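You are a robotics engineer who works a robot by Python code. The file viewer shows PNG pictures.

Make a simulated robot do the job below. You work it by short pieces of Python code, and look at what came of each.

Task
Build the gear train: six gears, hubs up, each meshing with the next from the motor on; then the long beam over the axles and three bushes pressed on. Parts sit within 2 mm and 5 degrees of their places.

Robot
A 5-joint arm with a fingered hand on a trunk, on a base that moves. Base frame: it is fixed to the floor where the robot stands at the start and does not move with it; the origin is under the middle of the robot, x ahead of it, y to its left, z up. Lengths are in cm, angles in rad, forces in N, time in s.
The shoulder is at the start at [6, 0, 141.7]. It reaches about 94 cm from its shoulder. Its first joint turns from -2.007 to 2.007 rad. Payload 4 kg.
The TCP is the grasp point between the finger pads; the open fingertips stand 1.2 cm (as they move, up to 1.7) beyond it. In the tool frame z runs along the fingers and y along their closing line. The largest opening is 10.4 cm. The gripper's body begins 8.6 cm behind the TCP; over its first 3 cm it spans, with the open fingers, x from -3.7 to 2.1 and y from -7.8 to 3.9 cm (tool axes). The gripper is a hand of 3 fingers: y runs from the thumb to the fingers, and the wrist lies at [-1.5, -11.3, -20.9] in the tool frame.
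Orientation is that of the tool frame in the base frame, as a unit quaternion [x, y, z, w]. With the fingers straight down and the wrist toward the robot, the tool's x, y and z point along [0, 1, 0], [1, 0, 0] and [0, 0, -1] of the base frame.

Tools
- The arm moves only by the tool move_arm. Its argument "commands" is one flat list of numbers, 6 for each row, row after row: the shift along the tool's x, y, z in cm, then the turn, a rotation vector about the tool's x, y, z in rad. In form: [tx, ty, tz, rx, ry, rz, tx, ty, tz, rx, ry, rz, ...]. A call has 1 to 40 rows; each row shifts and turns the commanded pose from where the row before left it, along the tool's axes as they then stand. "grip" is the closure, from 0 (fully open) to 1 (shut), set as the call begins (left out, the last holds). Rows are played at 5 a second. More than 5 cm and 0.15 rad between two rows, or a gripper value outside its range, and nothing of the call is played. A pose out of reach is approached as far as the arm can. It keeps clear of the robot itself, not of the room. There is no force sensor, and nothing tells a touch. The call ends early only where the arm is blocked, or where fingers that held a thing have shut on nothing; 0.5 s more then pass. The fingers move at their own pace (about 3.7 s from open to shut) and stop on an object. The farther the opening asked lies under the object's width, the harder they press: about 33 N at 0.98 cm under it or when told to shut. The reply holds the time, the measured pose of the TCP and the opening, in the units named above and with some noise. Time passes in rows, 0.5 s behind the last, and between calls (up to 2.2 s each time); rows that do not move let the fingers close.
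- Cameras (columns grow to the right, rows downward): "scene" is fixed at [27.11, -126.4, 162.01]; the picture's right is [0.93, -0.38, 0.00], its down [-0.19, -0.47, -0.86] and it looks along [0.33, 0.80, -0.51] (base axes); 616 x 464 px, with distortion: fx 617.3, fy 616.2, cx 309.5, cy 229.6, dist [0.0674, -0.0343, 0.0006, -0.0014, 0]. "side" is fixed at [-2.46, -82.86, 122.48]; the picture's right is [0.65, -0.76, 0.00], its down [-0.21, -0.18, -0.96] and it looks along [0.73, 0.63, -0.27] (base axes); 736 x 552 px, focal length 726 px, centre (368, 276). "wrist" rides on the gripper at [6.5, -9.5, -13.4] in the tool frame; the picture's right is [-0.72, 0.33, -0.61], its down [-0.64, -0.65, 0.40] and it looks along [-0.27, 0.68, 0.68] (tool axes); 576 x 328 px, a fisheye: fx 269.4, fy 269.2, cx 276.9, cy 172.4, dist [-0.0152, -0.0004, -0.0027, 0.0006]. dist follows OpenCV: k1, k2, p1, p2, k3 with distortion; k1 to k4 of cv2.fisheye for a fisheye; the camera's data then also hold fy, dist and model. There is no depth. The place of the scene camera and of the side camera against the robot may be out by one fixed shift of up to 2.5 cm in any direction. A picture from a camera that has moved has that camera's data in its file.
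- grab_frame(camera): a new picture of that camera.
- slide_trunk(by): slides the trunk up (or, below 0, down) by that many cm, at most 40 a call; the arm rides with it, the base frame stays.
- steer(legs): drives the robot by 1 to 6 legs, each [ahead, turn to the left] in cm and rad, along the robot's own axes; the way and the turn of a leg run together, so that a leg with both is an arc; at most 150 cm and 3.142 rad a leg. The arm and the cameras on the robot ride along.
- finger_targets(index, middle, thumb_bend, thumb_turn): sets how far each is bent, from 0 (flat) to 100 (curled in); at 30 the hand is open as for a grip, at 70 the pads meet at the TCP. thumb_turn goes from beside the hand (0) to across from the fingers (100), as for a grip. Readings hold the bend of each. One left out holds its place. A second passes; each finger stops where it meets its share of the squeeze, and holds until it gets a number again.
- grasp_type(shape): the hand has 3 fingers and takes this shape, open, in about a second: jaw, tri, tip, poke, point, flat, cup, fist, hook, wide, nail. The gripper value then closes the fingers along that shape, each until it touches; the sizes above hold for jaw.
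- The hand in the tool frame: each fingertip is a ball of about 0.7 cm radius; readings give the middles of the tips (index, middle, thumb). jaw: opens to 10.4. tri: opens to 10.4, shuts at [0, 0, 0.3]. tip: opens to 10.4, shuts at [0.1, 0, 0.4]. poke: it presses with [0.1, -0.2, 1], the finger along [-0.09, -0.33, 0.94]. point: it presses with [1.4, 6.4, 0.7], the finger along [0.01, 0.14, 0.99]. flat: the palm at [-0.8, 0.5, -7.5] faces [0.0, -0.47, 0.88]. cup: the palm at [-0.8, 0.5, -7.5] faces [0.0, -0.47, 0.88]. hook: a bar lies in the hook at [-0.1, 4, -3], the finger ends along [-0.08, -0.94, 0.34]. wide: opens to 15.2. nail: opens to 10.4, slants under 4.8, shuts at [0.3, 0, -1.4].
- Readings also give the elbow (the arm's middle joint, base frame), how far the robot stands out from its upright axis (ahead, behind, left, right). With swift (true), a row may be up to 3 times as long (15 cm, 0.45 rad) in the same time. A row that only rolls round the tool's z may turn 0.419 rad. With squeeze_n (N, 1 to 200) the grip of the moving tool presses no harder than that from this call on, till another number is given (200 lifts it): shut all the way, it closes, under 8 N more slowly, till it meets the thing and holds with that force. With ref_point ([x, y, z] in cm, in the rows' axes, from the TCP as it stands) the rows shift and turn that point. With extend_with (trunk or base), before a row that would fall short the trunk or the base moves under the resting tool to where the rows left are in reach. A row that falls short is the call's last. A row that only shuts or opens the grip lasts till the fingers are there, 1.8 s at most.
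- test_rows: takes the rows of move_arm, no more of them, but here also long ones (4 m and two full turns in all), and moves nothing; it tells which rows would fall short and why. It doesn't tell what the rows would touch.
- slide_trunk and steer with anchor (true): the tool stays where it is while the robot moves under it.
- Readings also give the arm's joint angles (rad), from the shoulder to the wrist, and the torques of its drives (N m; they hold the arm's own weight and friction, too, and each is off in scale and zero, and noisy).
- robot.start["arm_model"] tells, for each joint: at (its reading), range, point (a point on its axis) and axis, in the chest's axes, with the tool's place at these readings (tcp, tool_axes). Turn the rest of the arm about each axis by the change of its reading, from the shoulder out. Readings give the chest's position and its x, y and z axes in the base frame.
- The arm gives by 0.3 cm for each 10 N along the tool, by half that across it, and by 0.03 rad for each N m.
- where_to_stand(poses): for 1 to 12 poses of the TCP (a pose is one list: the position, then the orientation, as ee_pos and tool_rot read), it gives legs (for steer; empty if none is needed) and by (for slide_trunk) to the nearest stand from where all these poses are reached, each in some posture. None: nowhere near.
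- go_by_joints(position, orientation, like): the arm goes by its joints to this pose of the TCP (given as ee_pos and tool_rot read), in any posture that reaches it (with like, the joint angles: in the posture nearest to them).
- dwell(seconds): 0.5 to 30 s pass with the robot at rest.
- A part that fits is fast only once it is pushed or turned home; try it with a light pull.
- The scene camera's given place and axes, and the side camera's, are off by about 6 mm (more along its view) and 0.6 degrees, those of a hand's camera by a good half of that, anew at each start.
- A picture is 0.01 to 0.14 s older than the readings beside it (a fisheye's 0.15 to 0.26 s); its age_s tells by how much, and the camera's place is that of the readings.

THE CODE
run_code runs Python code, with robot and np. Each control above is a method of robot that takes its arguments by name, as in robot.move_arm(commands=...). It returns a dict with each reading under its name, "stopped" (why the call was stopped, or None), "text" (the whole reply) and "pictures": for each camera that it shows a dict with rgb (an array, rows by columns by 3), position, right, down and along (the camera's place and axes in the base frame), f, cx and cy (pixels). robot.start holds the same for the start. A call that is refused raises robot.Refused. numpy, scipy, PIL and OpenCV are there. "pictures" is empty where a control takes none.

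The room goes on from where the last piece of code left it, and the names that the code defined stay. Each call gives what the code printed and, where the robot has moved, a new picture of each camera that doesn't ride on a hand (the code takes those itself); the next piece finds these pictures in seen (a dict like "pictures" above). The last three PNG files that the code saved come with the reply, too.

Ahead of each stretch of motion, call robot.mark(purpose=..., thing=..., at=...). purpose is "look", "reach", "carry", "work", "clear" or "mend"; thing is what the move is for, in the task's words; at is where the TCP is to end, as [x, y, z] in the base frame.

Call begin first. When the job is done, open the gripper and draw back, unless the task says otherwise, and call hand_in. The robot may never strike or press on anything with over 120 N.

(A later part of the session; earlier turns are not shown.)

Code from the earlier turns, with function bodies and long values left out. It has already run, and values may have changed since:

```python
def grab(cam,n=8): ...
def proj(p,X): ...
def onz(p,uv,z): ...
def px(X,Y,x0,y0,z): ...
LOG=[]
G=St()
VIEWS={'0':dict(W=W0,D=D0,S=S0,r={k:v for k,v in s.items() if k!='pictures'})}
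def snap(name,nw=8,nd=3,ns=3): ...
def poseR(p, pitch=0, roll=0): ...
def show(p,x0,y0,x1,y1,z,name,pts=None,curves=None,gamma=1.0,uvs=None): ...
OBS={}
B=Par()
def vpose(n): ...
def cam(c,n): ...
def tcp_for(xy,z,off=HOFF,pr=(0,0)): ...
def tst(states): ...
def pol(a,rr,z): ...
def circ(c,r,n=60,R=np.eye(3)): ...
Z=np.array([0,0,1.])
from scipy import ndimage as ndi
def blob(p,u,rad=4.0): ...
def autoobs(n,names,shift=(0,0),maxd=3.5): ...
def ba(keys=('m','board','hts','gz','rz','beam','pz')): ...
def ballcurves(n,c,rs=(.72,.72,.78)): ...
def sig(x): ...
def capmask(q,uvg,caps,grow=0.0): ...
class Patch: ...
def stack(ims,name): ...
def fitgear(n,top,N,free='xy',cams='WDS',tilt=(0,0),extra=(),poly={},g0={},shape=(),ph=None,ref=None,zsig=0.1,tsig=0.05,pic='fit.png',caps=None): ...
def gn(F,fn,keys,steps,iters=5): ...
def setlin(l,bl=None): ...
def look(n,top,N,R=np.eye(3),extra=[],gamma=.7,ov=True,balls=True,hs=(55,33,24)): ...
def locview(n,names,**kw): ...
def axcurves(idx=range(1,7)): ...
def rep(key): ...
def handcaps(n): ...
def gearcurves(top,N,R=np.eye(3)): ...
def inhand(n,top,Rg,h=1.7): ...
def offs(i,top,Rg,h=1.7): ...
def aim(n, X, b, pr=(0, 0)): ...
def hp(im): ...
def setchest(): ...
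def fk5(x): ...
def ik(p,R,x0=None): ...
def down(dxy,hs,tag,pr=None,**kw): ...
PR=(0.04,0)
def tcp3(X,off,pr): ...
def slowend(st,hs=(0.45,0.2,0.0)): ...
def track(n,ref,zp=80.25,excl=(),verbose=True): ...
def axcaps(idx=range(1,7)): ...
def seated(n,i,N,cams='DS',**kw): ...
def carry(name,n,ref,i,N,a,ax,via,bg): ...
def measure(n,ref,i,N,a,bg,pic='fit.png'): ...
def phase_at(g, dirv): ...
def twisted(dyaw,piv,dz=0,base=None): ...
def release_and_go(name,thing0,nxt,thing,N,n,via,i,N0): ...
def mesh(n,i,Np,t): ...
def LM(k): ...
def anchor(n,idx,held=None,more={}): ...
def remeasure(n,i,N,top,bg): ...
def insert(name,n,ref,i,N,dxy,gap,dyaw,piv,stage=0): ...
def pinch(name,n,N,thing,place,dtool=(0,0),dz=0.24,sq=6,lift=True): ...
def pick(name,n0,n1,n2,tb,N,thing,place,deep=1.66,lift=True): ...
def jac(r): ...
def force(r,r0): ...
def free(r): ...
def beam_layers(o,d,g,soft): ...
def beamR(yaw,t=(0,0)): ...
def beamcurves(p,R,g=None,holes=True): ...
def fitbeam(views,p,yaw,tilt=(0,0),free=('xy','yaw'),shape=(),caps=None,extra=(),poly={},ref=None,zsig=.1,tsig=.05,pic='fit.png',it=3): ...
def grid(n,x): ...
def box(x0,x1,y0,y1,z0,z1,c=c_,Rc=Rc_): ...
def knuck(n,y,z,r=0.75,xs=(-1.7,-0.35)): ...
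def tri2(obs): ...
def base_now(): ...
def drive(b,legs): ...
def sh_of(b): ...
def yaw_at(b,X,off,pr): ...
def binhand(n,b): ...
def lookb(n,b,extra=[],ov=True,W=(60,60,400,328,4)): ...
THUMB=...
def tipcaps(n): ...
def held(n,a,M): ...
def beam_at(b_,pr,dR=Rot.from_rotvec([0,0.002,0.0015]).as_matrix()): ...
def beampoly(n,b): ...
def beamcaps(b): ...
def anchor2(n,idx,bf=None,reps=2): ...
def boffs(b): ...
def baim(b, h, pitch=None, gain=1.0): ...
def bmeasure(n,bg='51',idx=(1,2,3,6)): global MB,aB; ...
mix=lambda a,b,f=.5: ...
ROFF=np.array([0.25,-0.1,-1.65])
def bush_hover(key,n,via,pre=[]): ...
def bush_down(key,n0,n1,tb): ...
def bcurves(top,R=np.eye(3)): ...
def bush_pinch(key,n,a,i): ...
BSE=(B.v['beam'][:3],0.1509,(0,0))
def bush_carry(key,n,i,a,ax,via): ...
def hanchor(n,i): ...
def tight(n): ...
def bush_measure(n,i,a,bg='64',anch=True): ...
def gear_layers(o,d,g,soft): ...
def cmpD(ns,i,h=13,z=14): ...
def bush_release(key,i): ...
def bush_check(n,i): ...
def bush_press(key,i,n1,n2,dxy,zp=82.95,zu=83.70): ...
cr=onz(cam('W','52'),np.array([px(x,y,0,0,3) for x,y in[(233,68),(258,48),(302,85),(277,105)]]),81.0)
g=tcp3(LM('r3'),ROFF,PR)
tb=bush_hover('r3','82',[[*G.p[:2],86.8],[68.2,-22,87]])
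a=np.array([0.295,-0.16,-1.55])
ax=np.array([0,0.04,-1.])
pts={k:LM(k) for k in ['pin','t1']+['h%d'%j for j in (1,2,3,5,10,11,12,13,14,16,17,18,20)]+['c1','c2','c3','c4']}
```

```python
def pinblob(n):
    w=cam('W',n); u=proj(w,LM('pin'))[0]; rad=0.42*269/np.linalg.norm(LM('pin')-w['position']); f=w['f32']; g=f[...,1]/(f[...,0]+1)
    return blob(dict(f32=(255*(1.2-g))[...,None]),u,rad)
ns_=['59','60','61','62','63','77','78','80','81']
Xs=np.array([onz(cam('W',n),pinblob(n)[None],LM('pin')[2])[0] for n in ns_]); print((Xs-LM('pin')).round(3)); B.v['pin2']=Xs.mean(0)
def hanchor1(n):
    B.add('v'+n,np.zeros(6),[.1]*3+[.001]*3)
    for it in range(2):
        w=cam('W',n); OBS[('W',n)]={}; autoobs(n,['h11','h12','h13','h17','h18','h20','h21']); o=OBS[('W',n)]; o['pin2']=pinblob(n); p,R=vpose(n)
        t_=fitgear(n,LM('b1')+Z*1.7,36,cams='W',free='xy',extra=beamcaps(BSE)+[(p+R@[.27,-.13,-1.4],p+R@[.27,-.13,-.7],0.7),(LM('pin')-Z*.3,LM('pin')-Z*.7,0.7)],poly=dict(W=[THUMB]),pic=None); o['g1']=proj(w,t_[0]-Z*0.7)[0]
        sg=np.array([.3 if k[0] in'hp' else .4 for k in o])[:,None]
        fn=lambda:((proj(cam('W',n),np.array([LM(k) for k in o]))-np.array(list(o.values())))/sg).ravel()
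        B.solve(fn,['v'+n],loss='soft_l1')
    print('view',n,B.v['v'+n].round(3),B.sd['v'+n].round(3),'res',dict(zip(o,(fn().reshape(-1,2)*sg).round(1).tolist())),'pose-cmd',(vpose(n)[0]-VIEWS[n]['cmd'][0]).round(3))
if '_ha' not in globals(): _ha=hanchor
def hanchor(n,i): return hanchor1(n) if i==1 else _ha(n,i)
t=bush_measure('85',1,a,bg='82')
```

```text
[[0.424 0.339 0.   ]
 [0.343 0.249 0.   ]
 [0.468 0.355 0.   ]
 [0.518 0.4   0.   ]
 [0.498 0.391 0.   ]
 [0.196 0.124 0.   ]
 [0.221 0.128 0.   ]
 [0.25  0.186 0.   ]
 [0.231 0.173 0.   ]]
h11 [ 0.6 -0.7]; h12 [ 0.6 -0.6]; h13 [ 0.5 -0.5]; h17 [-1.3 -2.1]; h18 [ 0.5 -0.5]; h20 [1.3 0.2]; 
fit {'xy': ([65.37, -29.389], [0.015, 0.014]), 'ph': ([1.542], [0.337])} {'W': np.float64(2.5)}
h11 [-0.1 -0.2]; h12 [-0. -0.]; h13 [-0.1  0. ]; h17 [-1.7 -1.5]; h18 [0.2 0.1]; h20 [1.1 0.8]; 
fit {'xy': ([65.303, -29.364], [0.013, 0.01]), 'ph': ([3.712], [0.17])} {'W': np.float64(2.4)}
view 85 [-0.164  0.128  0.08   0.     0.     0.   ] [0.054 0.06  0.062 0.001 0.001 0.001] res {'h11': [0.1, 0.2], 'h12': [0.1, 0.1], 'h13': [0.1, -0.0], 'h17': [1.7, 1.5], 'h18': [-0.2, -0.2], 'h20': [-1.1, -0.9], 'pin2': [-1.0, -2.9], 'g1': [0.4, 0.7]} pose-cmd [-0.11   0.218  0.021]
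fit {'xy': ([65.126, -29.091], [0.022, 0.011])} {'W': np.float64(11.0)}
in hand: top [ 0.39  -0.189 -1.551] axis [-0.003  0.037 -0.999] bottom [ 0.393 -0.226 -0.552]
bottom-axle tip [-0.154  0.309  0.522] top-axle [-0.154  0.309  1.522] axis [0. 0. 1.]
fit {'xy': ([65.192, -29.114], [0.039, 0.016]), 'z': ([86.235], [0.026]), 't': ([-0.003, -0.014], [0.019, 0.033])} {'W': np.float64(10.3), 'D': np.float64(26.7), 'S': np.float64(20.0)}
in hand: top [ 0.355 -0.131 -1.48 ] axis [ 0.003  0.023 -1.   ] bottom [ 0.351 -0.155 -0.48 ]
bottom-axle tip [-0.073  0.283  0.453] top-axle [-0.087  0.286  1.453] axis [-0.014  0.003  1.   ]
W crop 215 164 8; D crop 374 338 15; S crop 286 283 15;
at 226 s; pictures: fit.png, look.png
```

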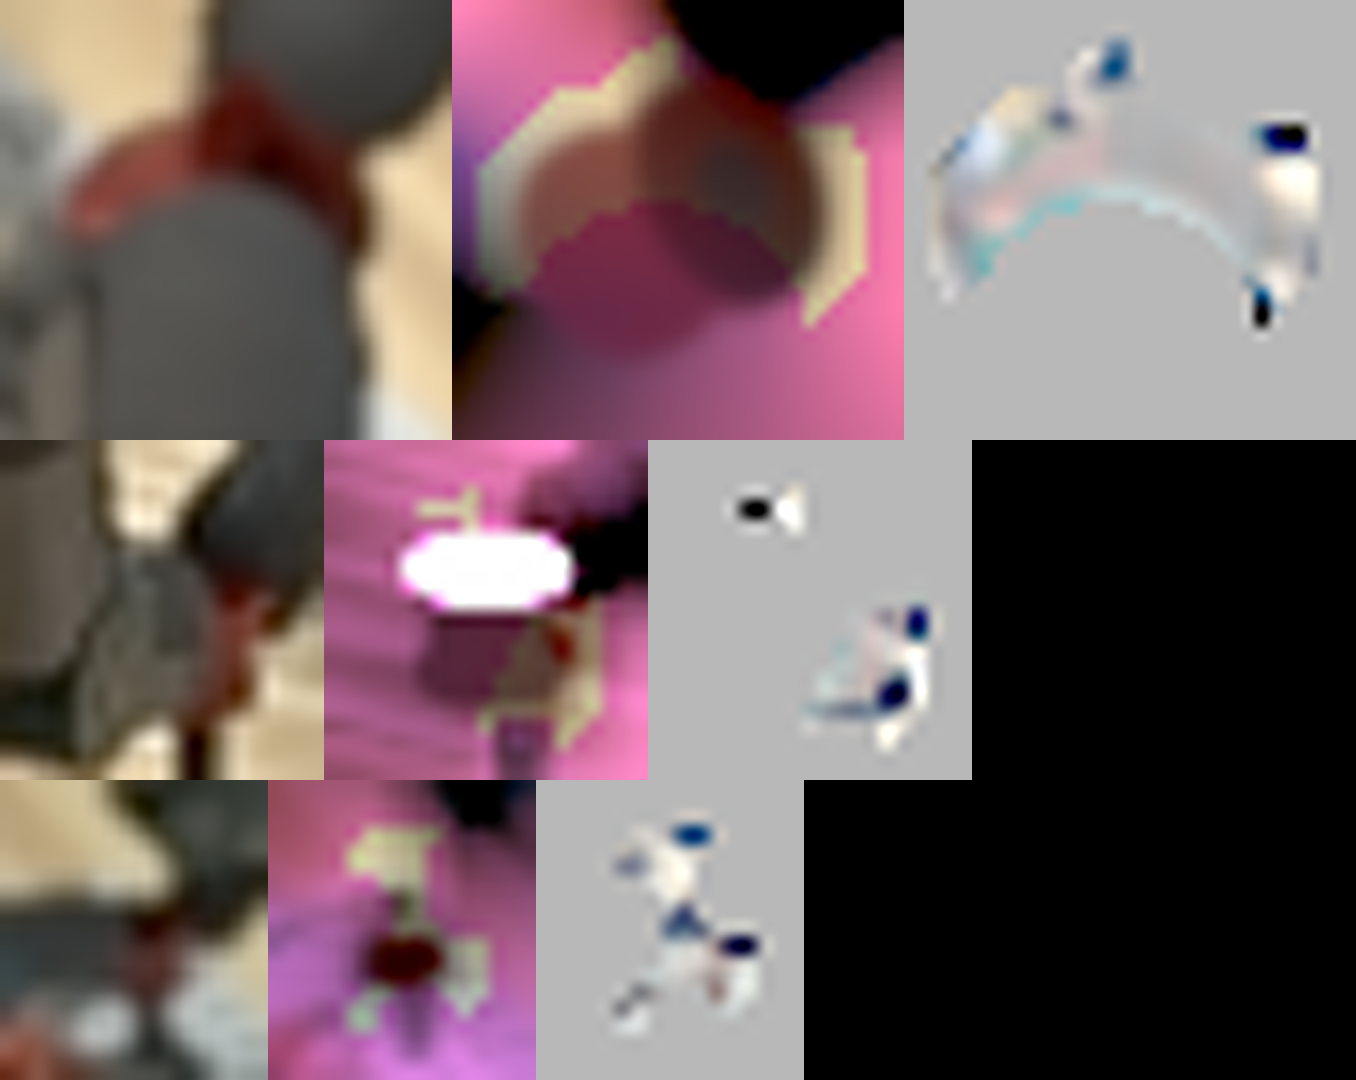

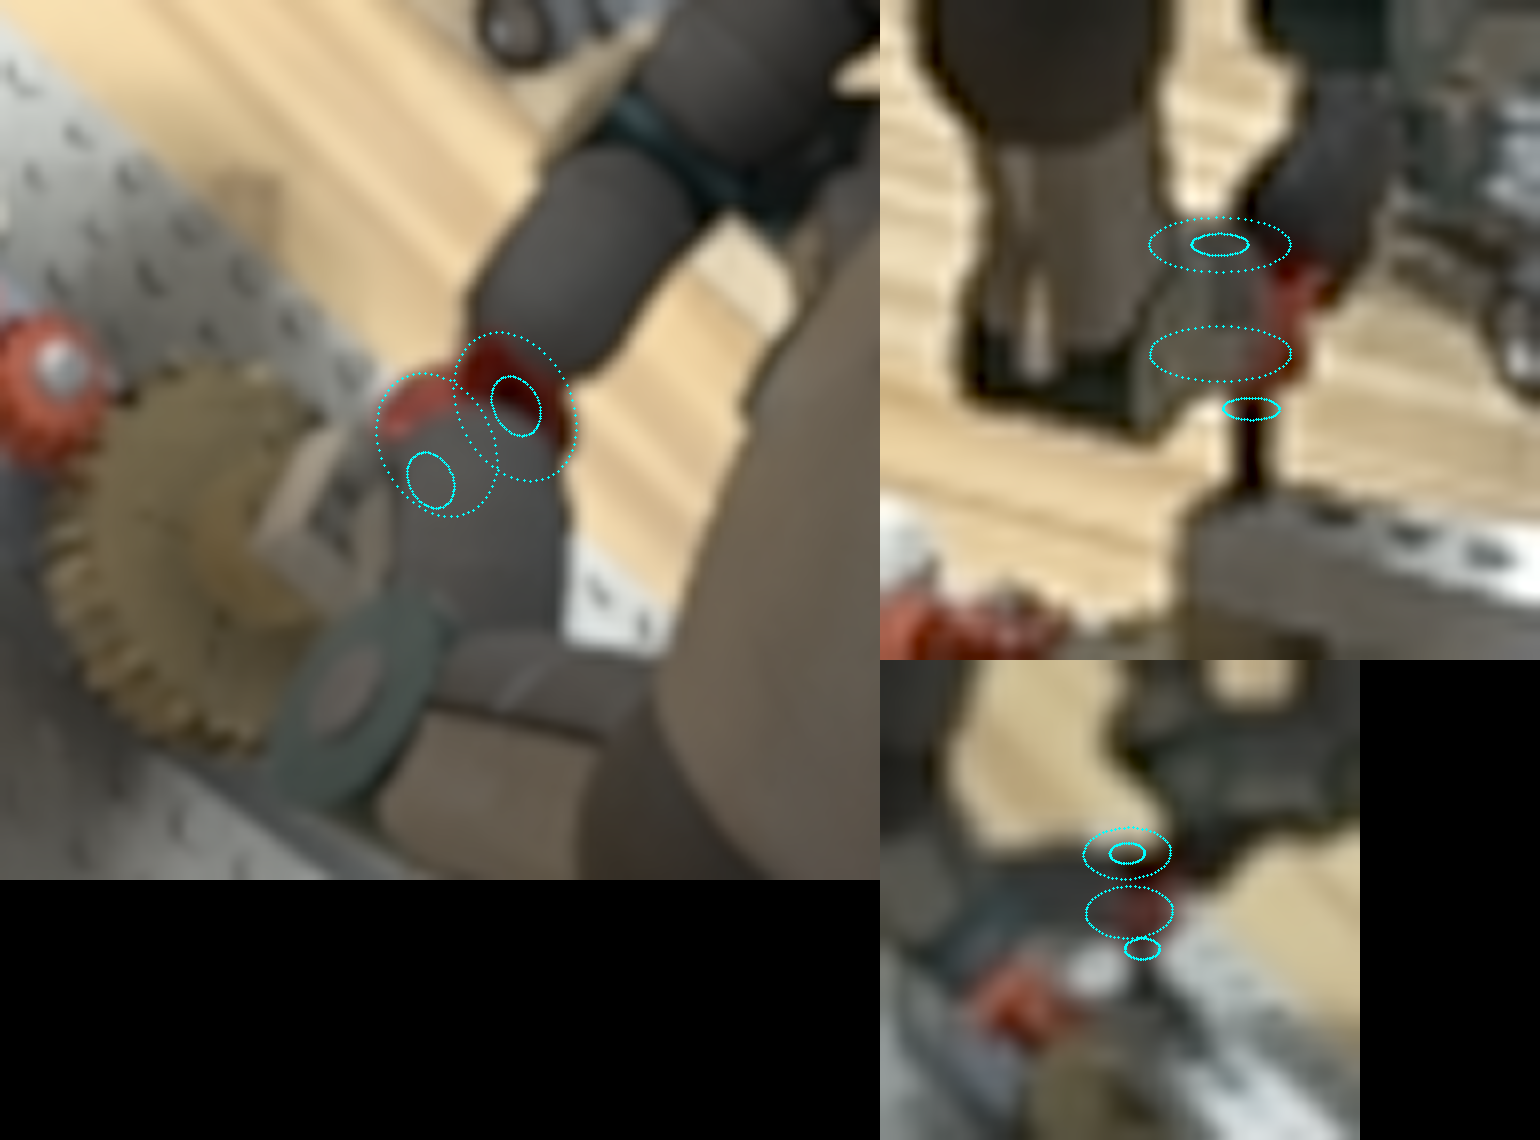

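```python
def pinblob(n):
    w=cam('W',n); u=proj(w,LM('pin'))[0]; k=269/np.linalg.norm(LM('pin')-w['position']); g=w['f32'][...,1]
    dog=ndi.gaussian_filter(g,0.12*k)-ndi.gaussian_filter(g,0.22*k); yy,xx=np.mgrid[-.25*k:.25*k:.05,-.25*k:.25*k:.05]
    v=ndi.map_coordinates(dog,[yy+u[1],xx+u[0]],order=3); j=np.unravel_index(v.argmax(),v.shape); return u+[xx[j],yy[j]]
ns_=['3','14','59','60','61','62','63','77','78','80','81']
Xs=np.array([onz(cam('W',n),pinblob(n)[None],LM('pin')[2])[0] for n in ns_]); print((Xs-LM('pin')).round(3)); B.v['pin2']=Xs.mean(0)
def hanchor1(n):
    B.v['v'+n]=np.zeros(6); B.add('v'+n,np.zeros(6),[.08]*3+[.001]*3)
    for it in range(2):
        w=cam('W',n); OBS[('W',n)]={}; autoobs(n,['h11','h12','h13','h18']); o=OBS[('W',n)]; o['pin2']=pinblob(n); p,R=vpose(n)
        t_=fitgear(n,LM('b1')+Z*1.7,36,cams='W',free='xy',ph=1.65,extra=beamcaps(BSE)+[(p+R@[.27,-.13,-1.4],p+R@[.27,-.13,-.7],0.7),(LM('pin')-Z*.3,LM('pin')-Z*.7,0.7)],poly=dict(W=[THUMB]),pic=None); o['g1']=proj(w,t_[0]-Z*0.7)[0]
        sg=np.array([.3 if k[0] in'hp' else .5 for k in o])[:,None]
        fn=lambda:((proj(cam('W',n),np.array([LM(k) for k in o]))-np.array(list(o.values())))/sg).ravel()
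        B.solve(fn,['v'+n],loss='soft_l1')
    print('view',n,B.v['v'+n].round(3),B.sd['v'+n].round(3),'res',dict(zip(o,(fn().reshape(-1,2)*sg).round(1).tolist())),'pose-cmd',(vpose(n)[0]-VIEWS[n]['cmd'][0]).round(3))
for ref in ('3','63'):
    B.v['v85']=np.zeros(6)
    try: track('85',ref)
    except Exception as e: print(e)
t=bush_measure('85',1,a,bg='82')
```

```text
[[-0.091  0.003  0.   ]
 [ 0.152 -0.013  0.   ]
 [ 0.028  0.031  0.   ]
 [ 0.012  0.017  0.   ]
 [ 0.034  0.027  0.   ]
 [ 0.027  0.033  0.   ]
 [ 0.024  0.035  0.   ]
 [ 0.039  0.024  0.   ]
 [ 0.042  0.005  0.   ]
 [ 0.032  0.022  0.   ]
 [ 0.037  0.025  0.   ]]
track 85 27 med px 0.26 d [-0.054 -0.02  -0.024 -0.     0.     0.   ] pose [ 65.554 -29.579  84.658] -cmd [ 0.001  0.069 -0.083]
track 85 79 med px 0.58 d [-0.09  -0.125 -0.032  0.002  0.    -0.002] pose [ 65.517 -29.683  84.65 ] -cmd [-0.036 -0.035 -0.09 ]
h11 [ 0.6 -0.7]; h12 [ 0.6 -0.6]; h13 [ 0.5 -0.5]; h18 [ 0.5 -0.5]; 
fit {'xy': ([65.366, -29.392], [0.015, 0.013]), 'ph': ([1.523], [0.321])} {'W': np.float64(2.5)}
h11 [ 0.1 -0. ]; h12 [0.1 0.1]; h13 [-0.   0.1]; h18 [-0.1 -0. ]; 
fit {'xy': ([65.304, -29.457], [0.015, 0.012]), 'ph': ([1.461], [0.313])} {'W': np.float64(2.5)}
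view 85 [ 0.02  -0.098 -0.128 -0.     0.     0.   ] [0.033 0.034 0.039 0.001 0.001 0.001] res {'h11': [-0.1, 0.0], 'h12': [-0.1, -0.1], 'h13': [0.0, -0.1], 'h18': [0.1, 0.0], 'pin2': [0.3, 0.4], 'g1': [-0.7, -0.3]} pose-cmd [ 0.075 -0.008 -0.187]
fit {'xy': ([65.311, -29.316], [0.022, 0.011])} {'W': np.float64(11.2)}
in hand: top [ 0.39  -0.188 -1.551] axis [-0.003  0.037 -0.999] bottom [ 0.393 -0.225 -0.552]
bottom-axle tip [0.032 0.084 0.313] top-axle [0.032 0.084 1.313] axis [0. 0. 1.]
fit {'xy': ([65.268, -29.303], [0.038, 0.016]), 'z': ([86.132], [0.025]), 't': ([-0.001, -0.01], [0.019, 0.033])} {'W': np.float64(11.6), 'D': np.float64(20.4), 'S': np.float64(12.5)}
in hand: top [ 0.411 -0.226 -1.589] axis [ 0.     0.027 -1.   ] bottom [ 0.411 -0.253 -0.589]
bottom-axle tip [-0.001  0.096  0.35 ] top-axle [-0.011  0.097  1.35 ] axis [-0.01   0.001  1.   ]
W crop 215 164 8; D crop 376 339 15; S crop 287 284 15;
at 226 s; pictures: fit.png, look.png
```

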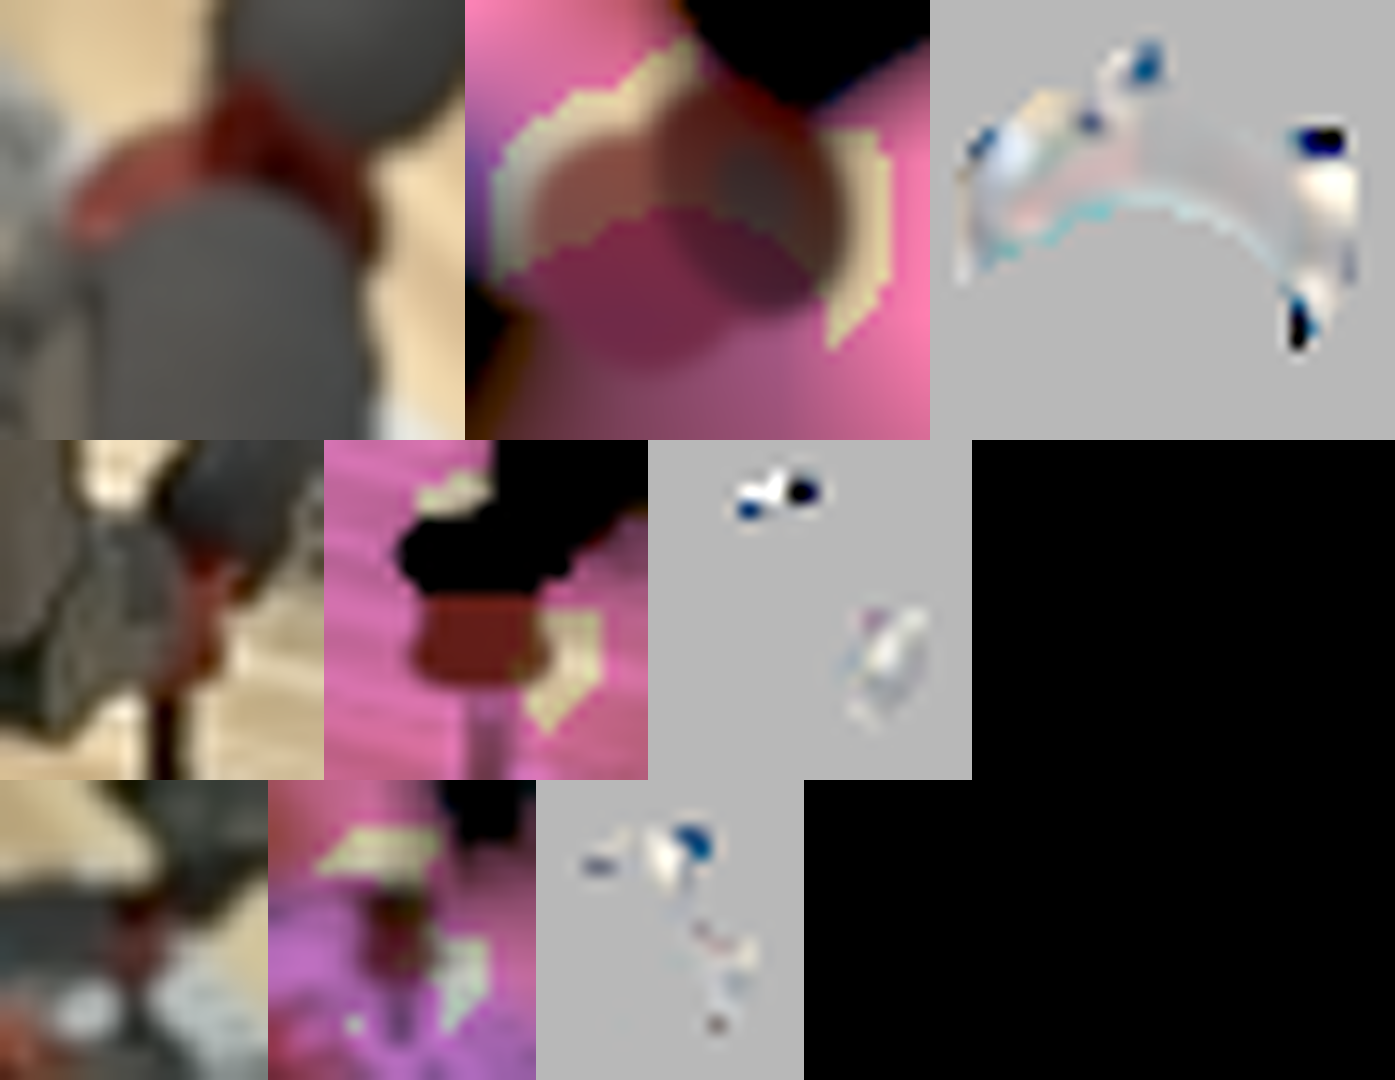

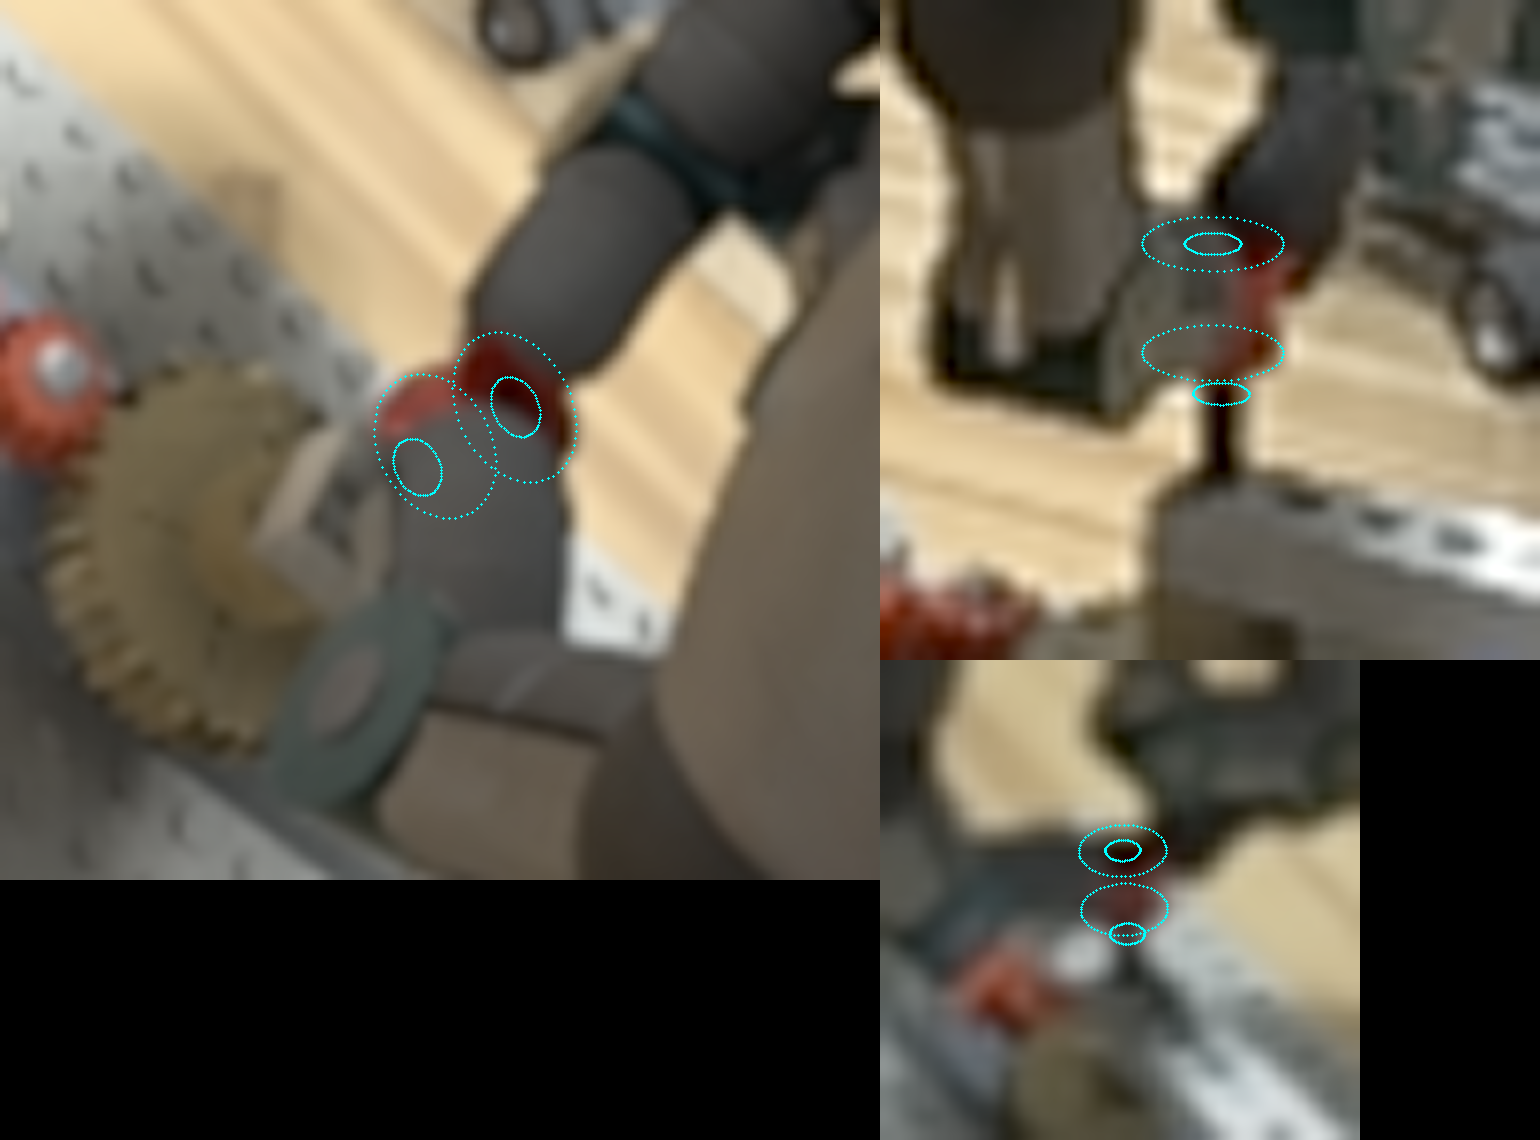

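```python
R0_=dict(LOG)['r3_carry']; a=np.array([0.39,-0.19,-1.56])
r=down((0.02,-0.09),(0.08,0.26,0.42,0.57),'r3_in1',hold=2); force(r,R0_); snap('86',nw=8,nd=4,ns=4); t=bush_measure('86',1,a,bg='82')
```

```text
t 227.2 stopped None pos [65.41, -29.68, 84.13] rot [0.638, 0.77, 0.016, 0.012] gap 0.77 
  tips [[0.4, 0.96, -1.37], [-1.0, -0.19, -5.88], [0.39, -1.28, -1.45]] bend [75.0, 100.0, 50.0, 100.0] 
  q [-1.108, 0.99, 0.0, 2.232, 0.0, -0.764, 0.002] tq [-0.63, -21.45, 2.43, -0.91, -0.02, -0.19, -0.09] chest [19.38, -34.56, 124.67] base [19.48, -34.47, -0.914]
  cmd [ 65.57 -29.74  84.17] meas-cmd [-0.16  0.06 -0.04] [0.     0.0019 0.0021] fk-cmd [-0.19  0.09 -0.13] [0.0024 0.0013 0.0009]
  EXTRA ["joints allow a turn about the tool's z of: [0.0, 0.0]"]
F [ 1.  -0.5  1.5] radial 0.9 res [ 0.2  1.   1.   0.4  0.  -0.3  0.3]
h11 [-0.3  0.7]; h12 [-0.1  1. ]; h13 [-0.1  0.9]; h18 [-0.2  0.8]; 
fit {'xy': ([65.203, -29.468], [0.014, 0.012]), 'ph': ([0.342], [0.242])} {'W': 2.0}
h11 [-0.2 -0.2]; h12 [0.  0.1]; h13 [-0.   0.1]; h18 [0.  0.1]; 
fit {'xy': ([65.268, -29.369], [0.014, 0.014]), 'ph': ([0.966], [0.292])} {'W': 2.0}
view 86 [ 0.021  0.079  0.053 -0.    -0.     0.   ] [0.031 0.026 0.031 0.001 0.001 0.001] res {'h11': [0.2, 0.2], 'h12': [-0.0, -0.1], 'h13': [0.0, -0.1], 'h18': [-0.0, -0.1], 'pin2': [-0.4, -0.0], 'g1': [0.3, 0.2]} pose-cmd [-0.117  0.2   -0.014]
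fit {'xy': ([65.14, -29.265], [0.025, 0.013])} {'W': np.float64(10.8)}
in hand: top [ 0.33  -0.199 -1.56 ] axis [ 0.002  0.039 -0.999] bottom [ 0.329 -0.237 -0.561]
bottom-axle tip [-0.139  0.136 -0.074] top-axle [-0.139  0.136  0.926] axis [0. 0. 1.]
fit {'xy': ([65.287, -29.279], [0.046, 0.02]), 'z': ([85.605], [0.036]), 't': ([-0.047, 0.017], [0.022, 0.034])} {'W': np.float64(10.6), 'D': np.float64(24.4), 'S': np.float64(15.3)}
in hand: top [ 0.288 -0.061 -1.451] axis [ 0.044  0.065 -0.997] bottom [ 0.244 -0.126 -0.454]
bottom-axle tip [-0.01   0.074 -0.176] top-axle [0.008 0.121 0.822] axis [0.017 0.047 0.999]
W crop 216 164 8; D crop 376 343 15; S crop 287 286 15;
at 227 s; pictures: scene, side, fit.png, look.png
```

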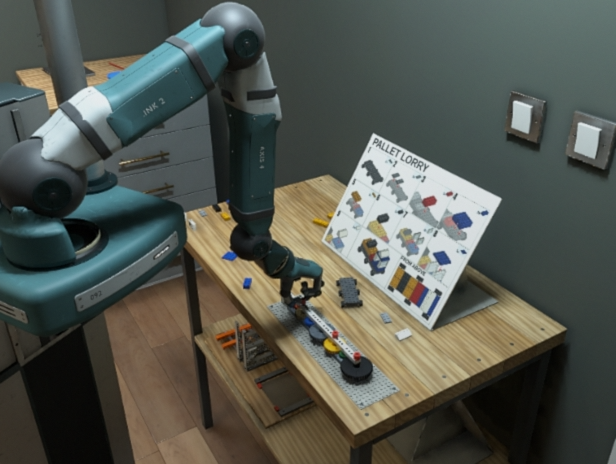

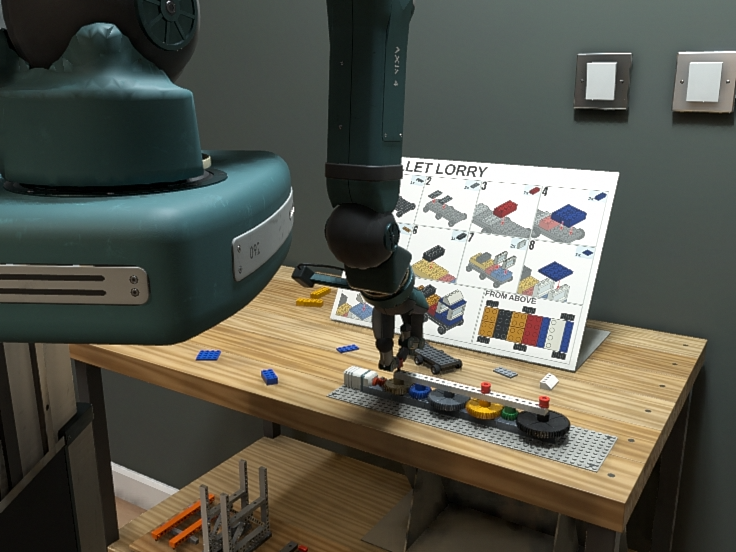

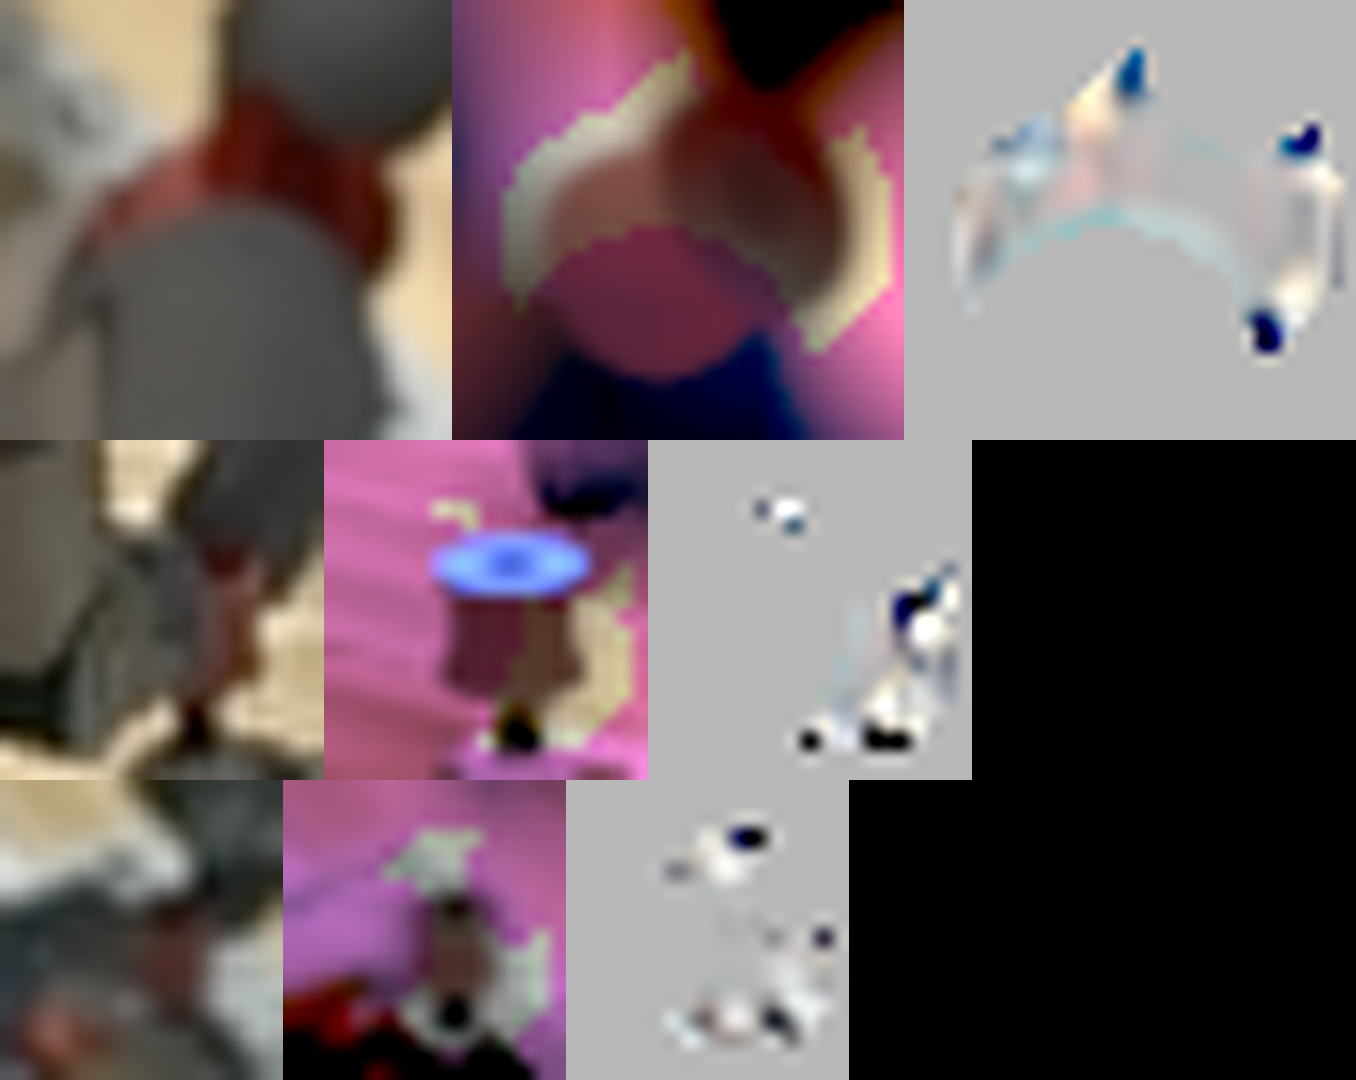

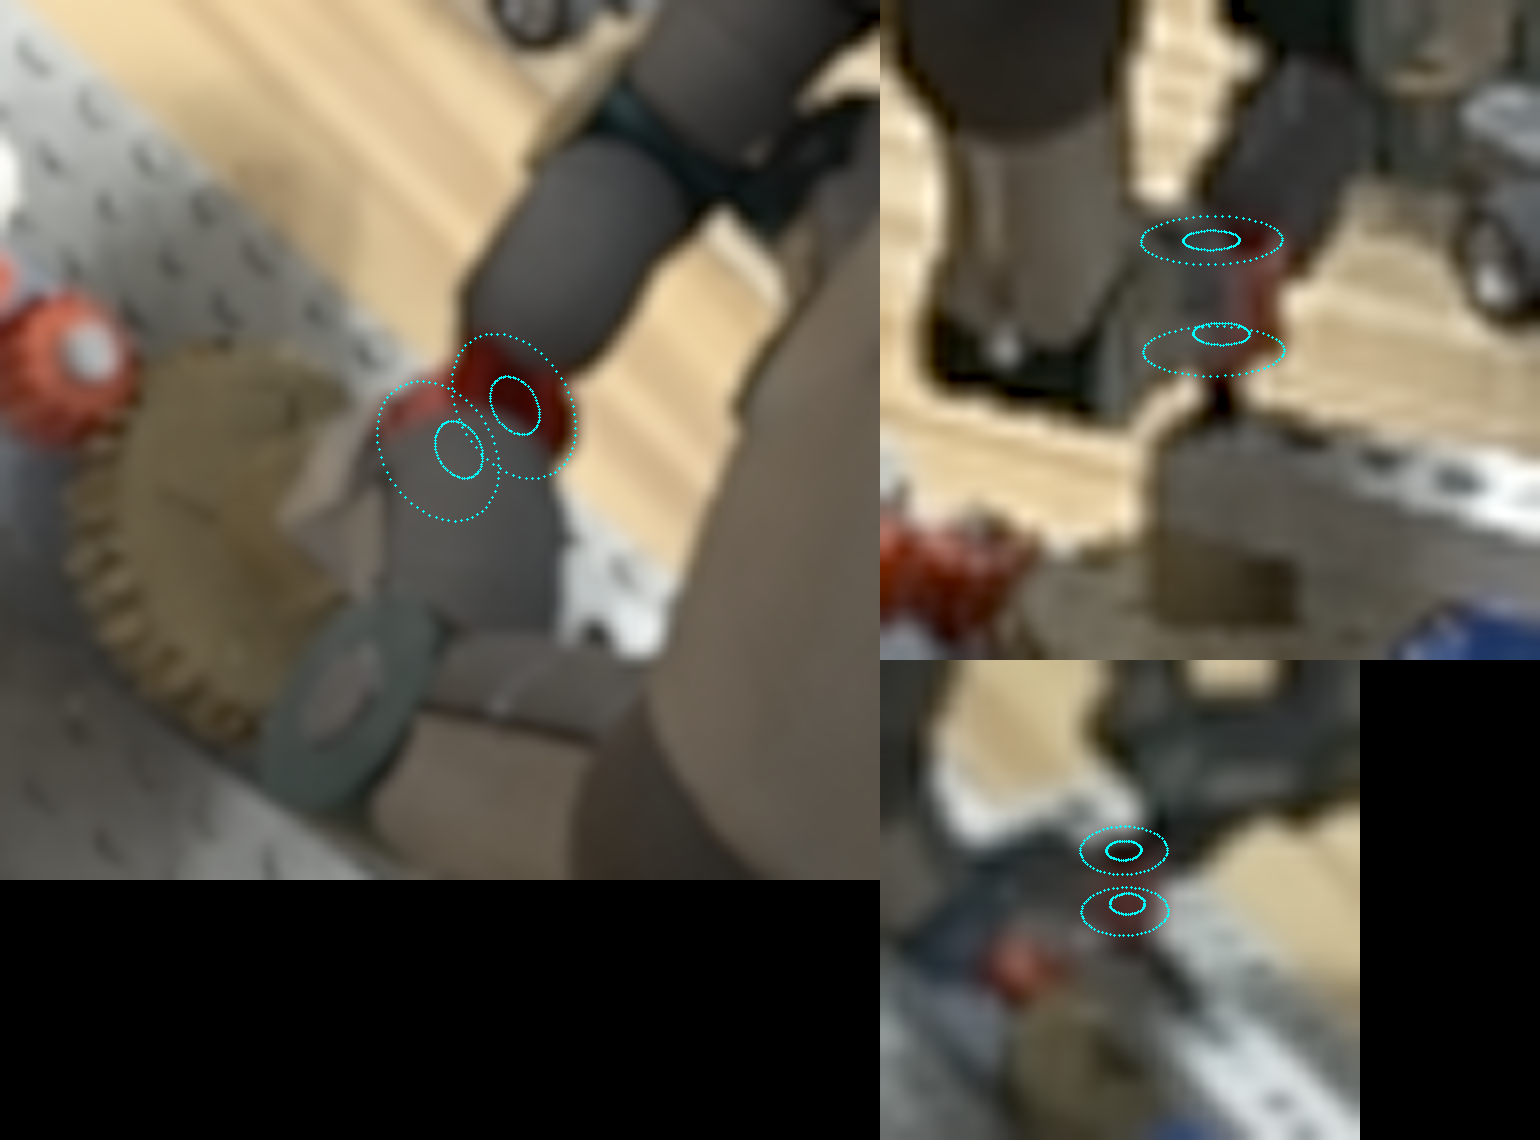

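```python
r=down((0.05,-0.09),(0.03,0.14,0.26),'r3_in2',hold=2); force(r,R0_); snap('87',nw=8,nd=4,ns=4); t=bush_measure('87',1,np.array([0.34,-0.15,-1.54]),bg='82')
```

```text
t 228.3 stopped None pos [65.61, -29.88, 83.97] rot [0.638, 0.769, 0.014, 0.014] gap 0.81 
  tips [[0.4, 0.96, -1.37], [-1.0, -0.19, -5.88], [0.39, -1.28, -1.45]] bend [75.0, 100.0, 50.0, 100.0] 
  q [-1.101, 0.995, 0.0, 2.227, 0.0, -0.764, -0.003] tq [-0.19, -22.02, 2.53, -1.36, -0.04, -0.63, -0.11] chest [19.48, -34.48, 124.72] base [19.47, -34.46, -0.914]
  cmd [ 65.62 -29.83  83.91] meas-cmd [-0.01 -0.05  0.06] [ 0.0005 -0.0037  0.001 ] fk-cmd [ 0.01 -0.04  0.03] [ 0.0023 -0.0022  0.0015]
  EXTRA ["joints allow a turn about the tool's z of: [0.0, 0.0]"]
F [ 0.2  0.6 -1. ] radial 0.3 res [-0.3  2.2  1.7  1.  -1.  -0.9 -0.4]
h11 [ 0.4 -0. ]; h12 [ 0.4 -0.3]; h13 [ 0.5 -0. ]; h18 [ 0.5 -0.3]; 
fit {'xy': ([65.363, -29.372], [0.013, 0.012]), 'ph': ([2.218], [0.218])} {'W': np.float64(2.3)}
h11 [-0.1  0.3]; h12 [-0.1  0. ]; h13 [-0.   0.3]; h18 [ 0.1 -0. ]; 
fit {'xy': ([65.306, -29.369], [0.013, 0.011]), 'ph': ([2.262], [0.231])} {'W': np.float64(2.3)}
view 87 [-0.027 -0.007 -0.055 -0.     0.     0.001] [0.034 0.032 0.036 0.001 0.001 0.001] res {'h11': [0.1, -0.3], 'h12': [0.1, -0.0], 'h13': [0.0, -0.3], 'h18': [-0.0, 0.0], 'pin2': [-0.5, 0.4], 'g1': [0.1, 0.6]} pose-cmd [-0.047 -0.029  0.001]
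fit {'xy': ([65.073, -29.505], [0.033, 0.022])} {'W': np.float64(11.3)}
in hand: top [ 0.436 -0.371 -1.549] axis [-0.002  0.038 -0.999] bottom [ 0.438 -0.409 -0.549]
bottom-axle tip [-0.207 -0.105 -0.338] top-axle [-0.207 -0.105  0.662] axis [0. 0. 1.]
fit {'xy': ([65.276, -29.481], [0.057, 0.026]), 'z': ([85.417], [0.048]), 't': ([0.09, -0.003], [0.028, 0.036])} {'W': np.float64(11.7), 'D': np.float64(29.5), 'S': np.float64(17.5)}
in hand: top [ 0.422 -0.167 -1.514] axis [-0.09   0.019 -0.996] bottom [ 0.512 -0.186 -0.518]
bottom-axle tip [ 0.     0.009 -0.362] top-axle [-0.003 -0.081  0.634] axis [-0.003 -0.09   0.996]
W crop 214 163 8; D crop 377 345 15; S crop 287 287 15;
at 228 s; pictures: scene, side, fit.png, look.png
```

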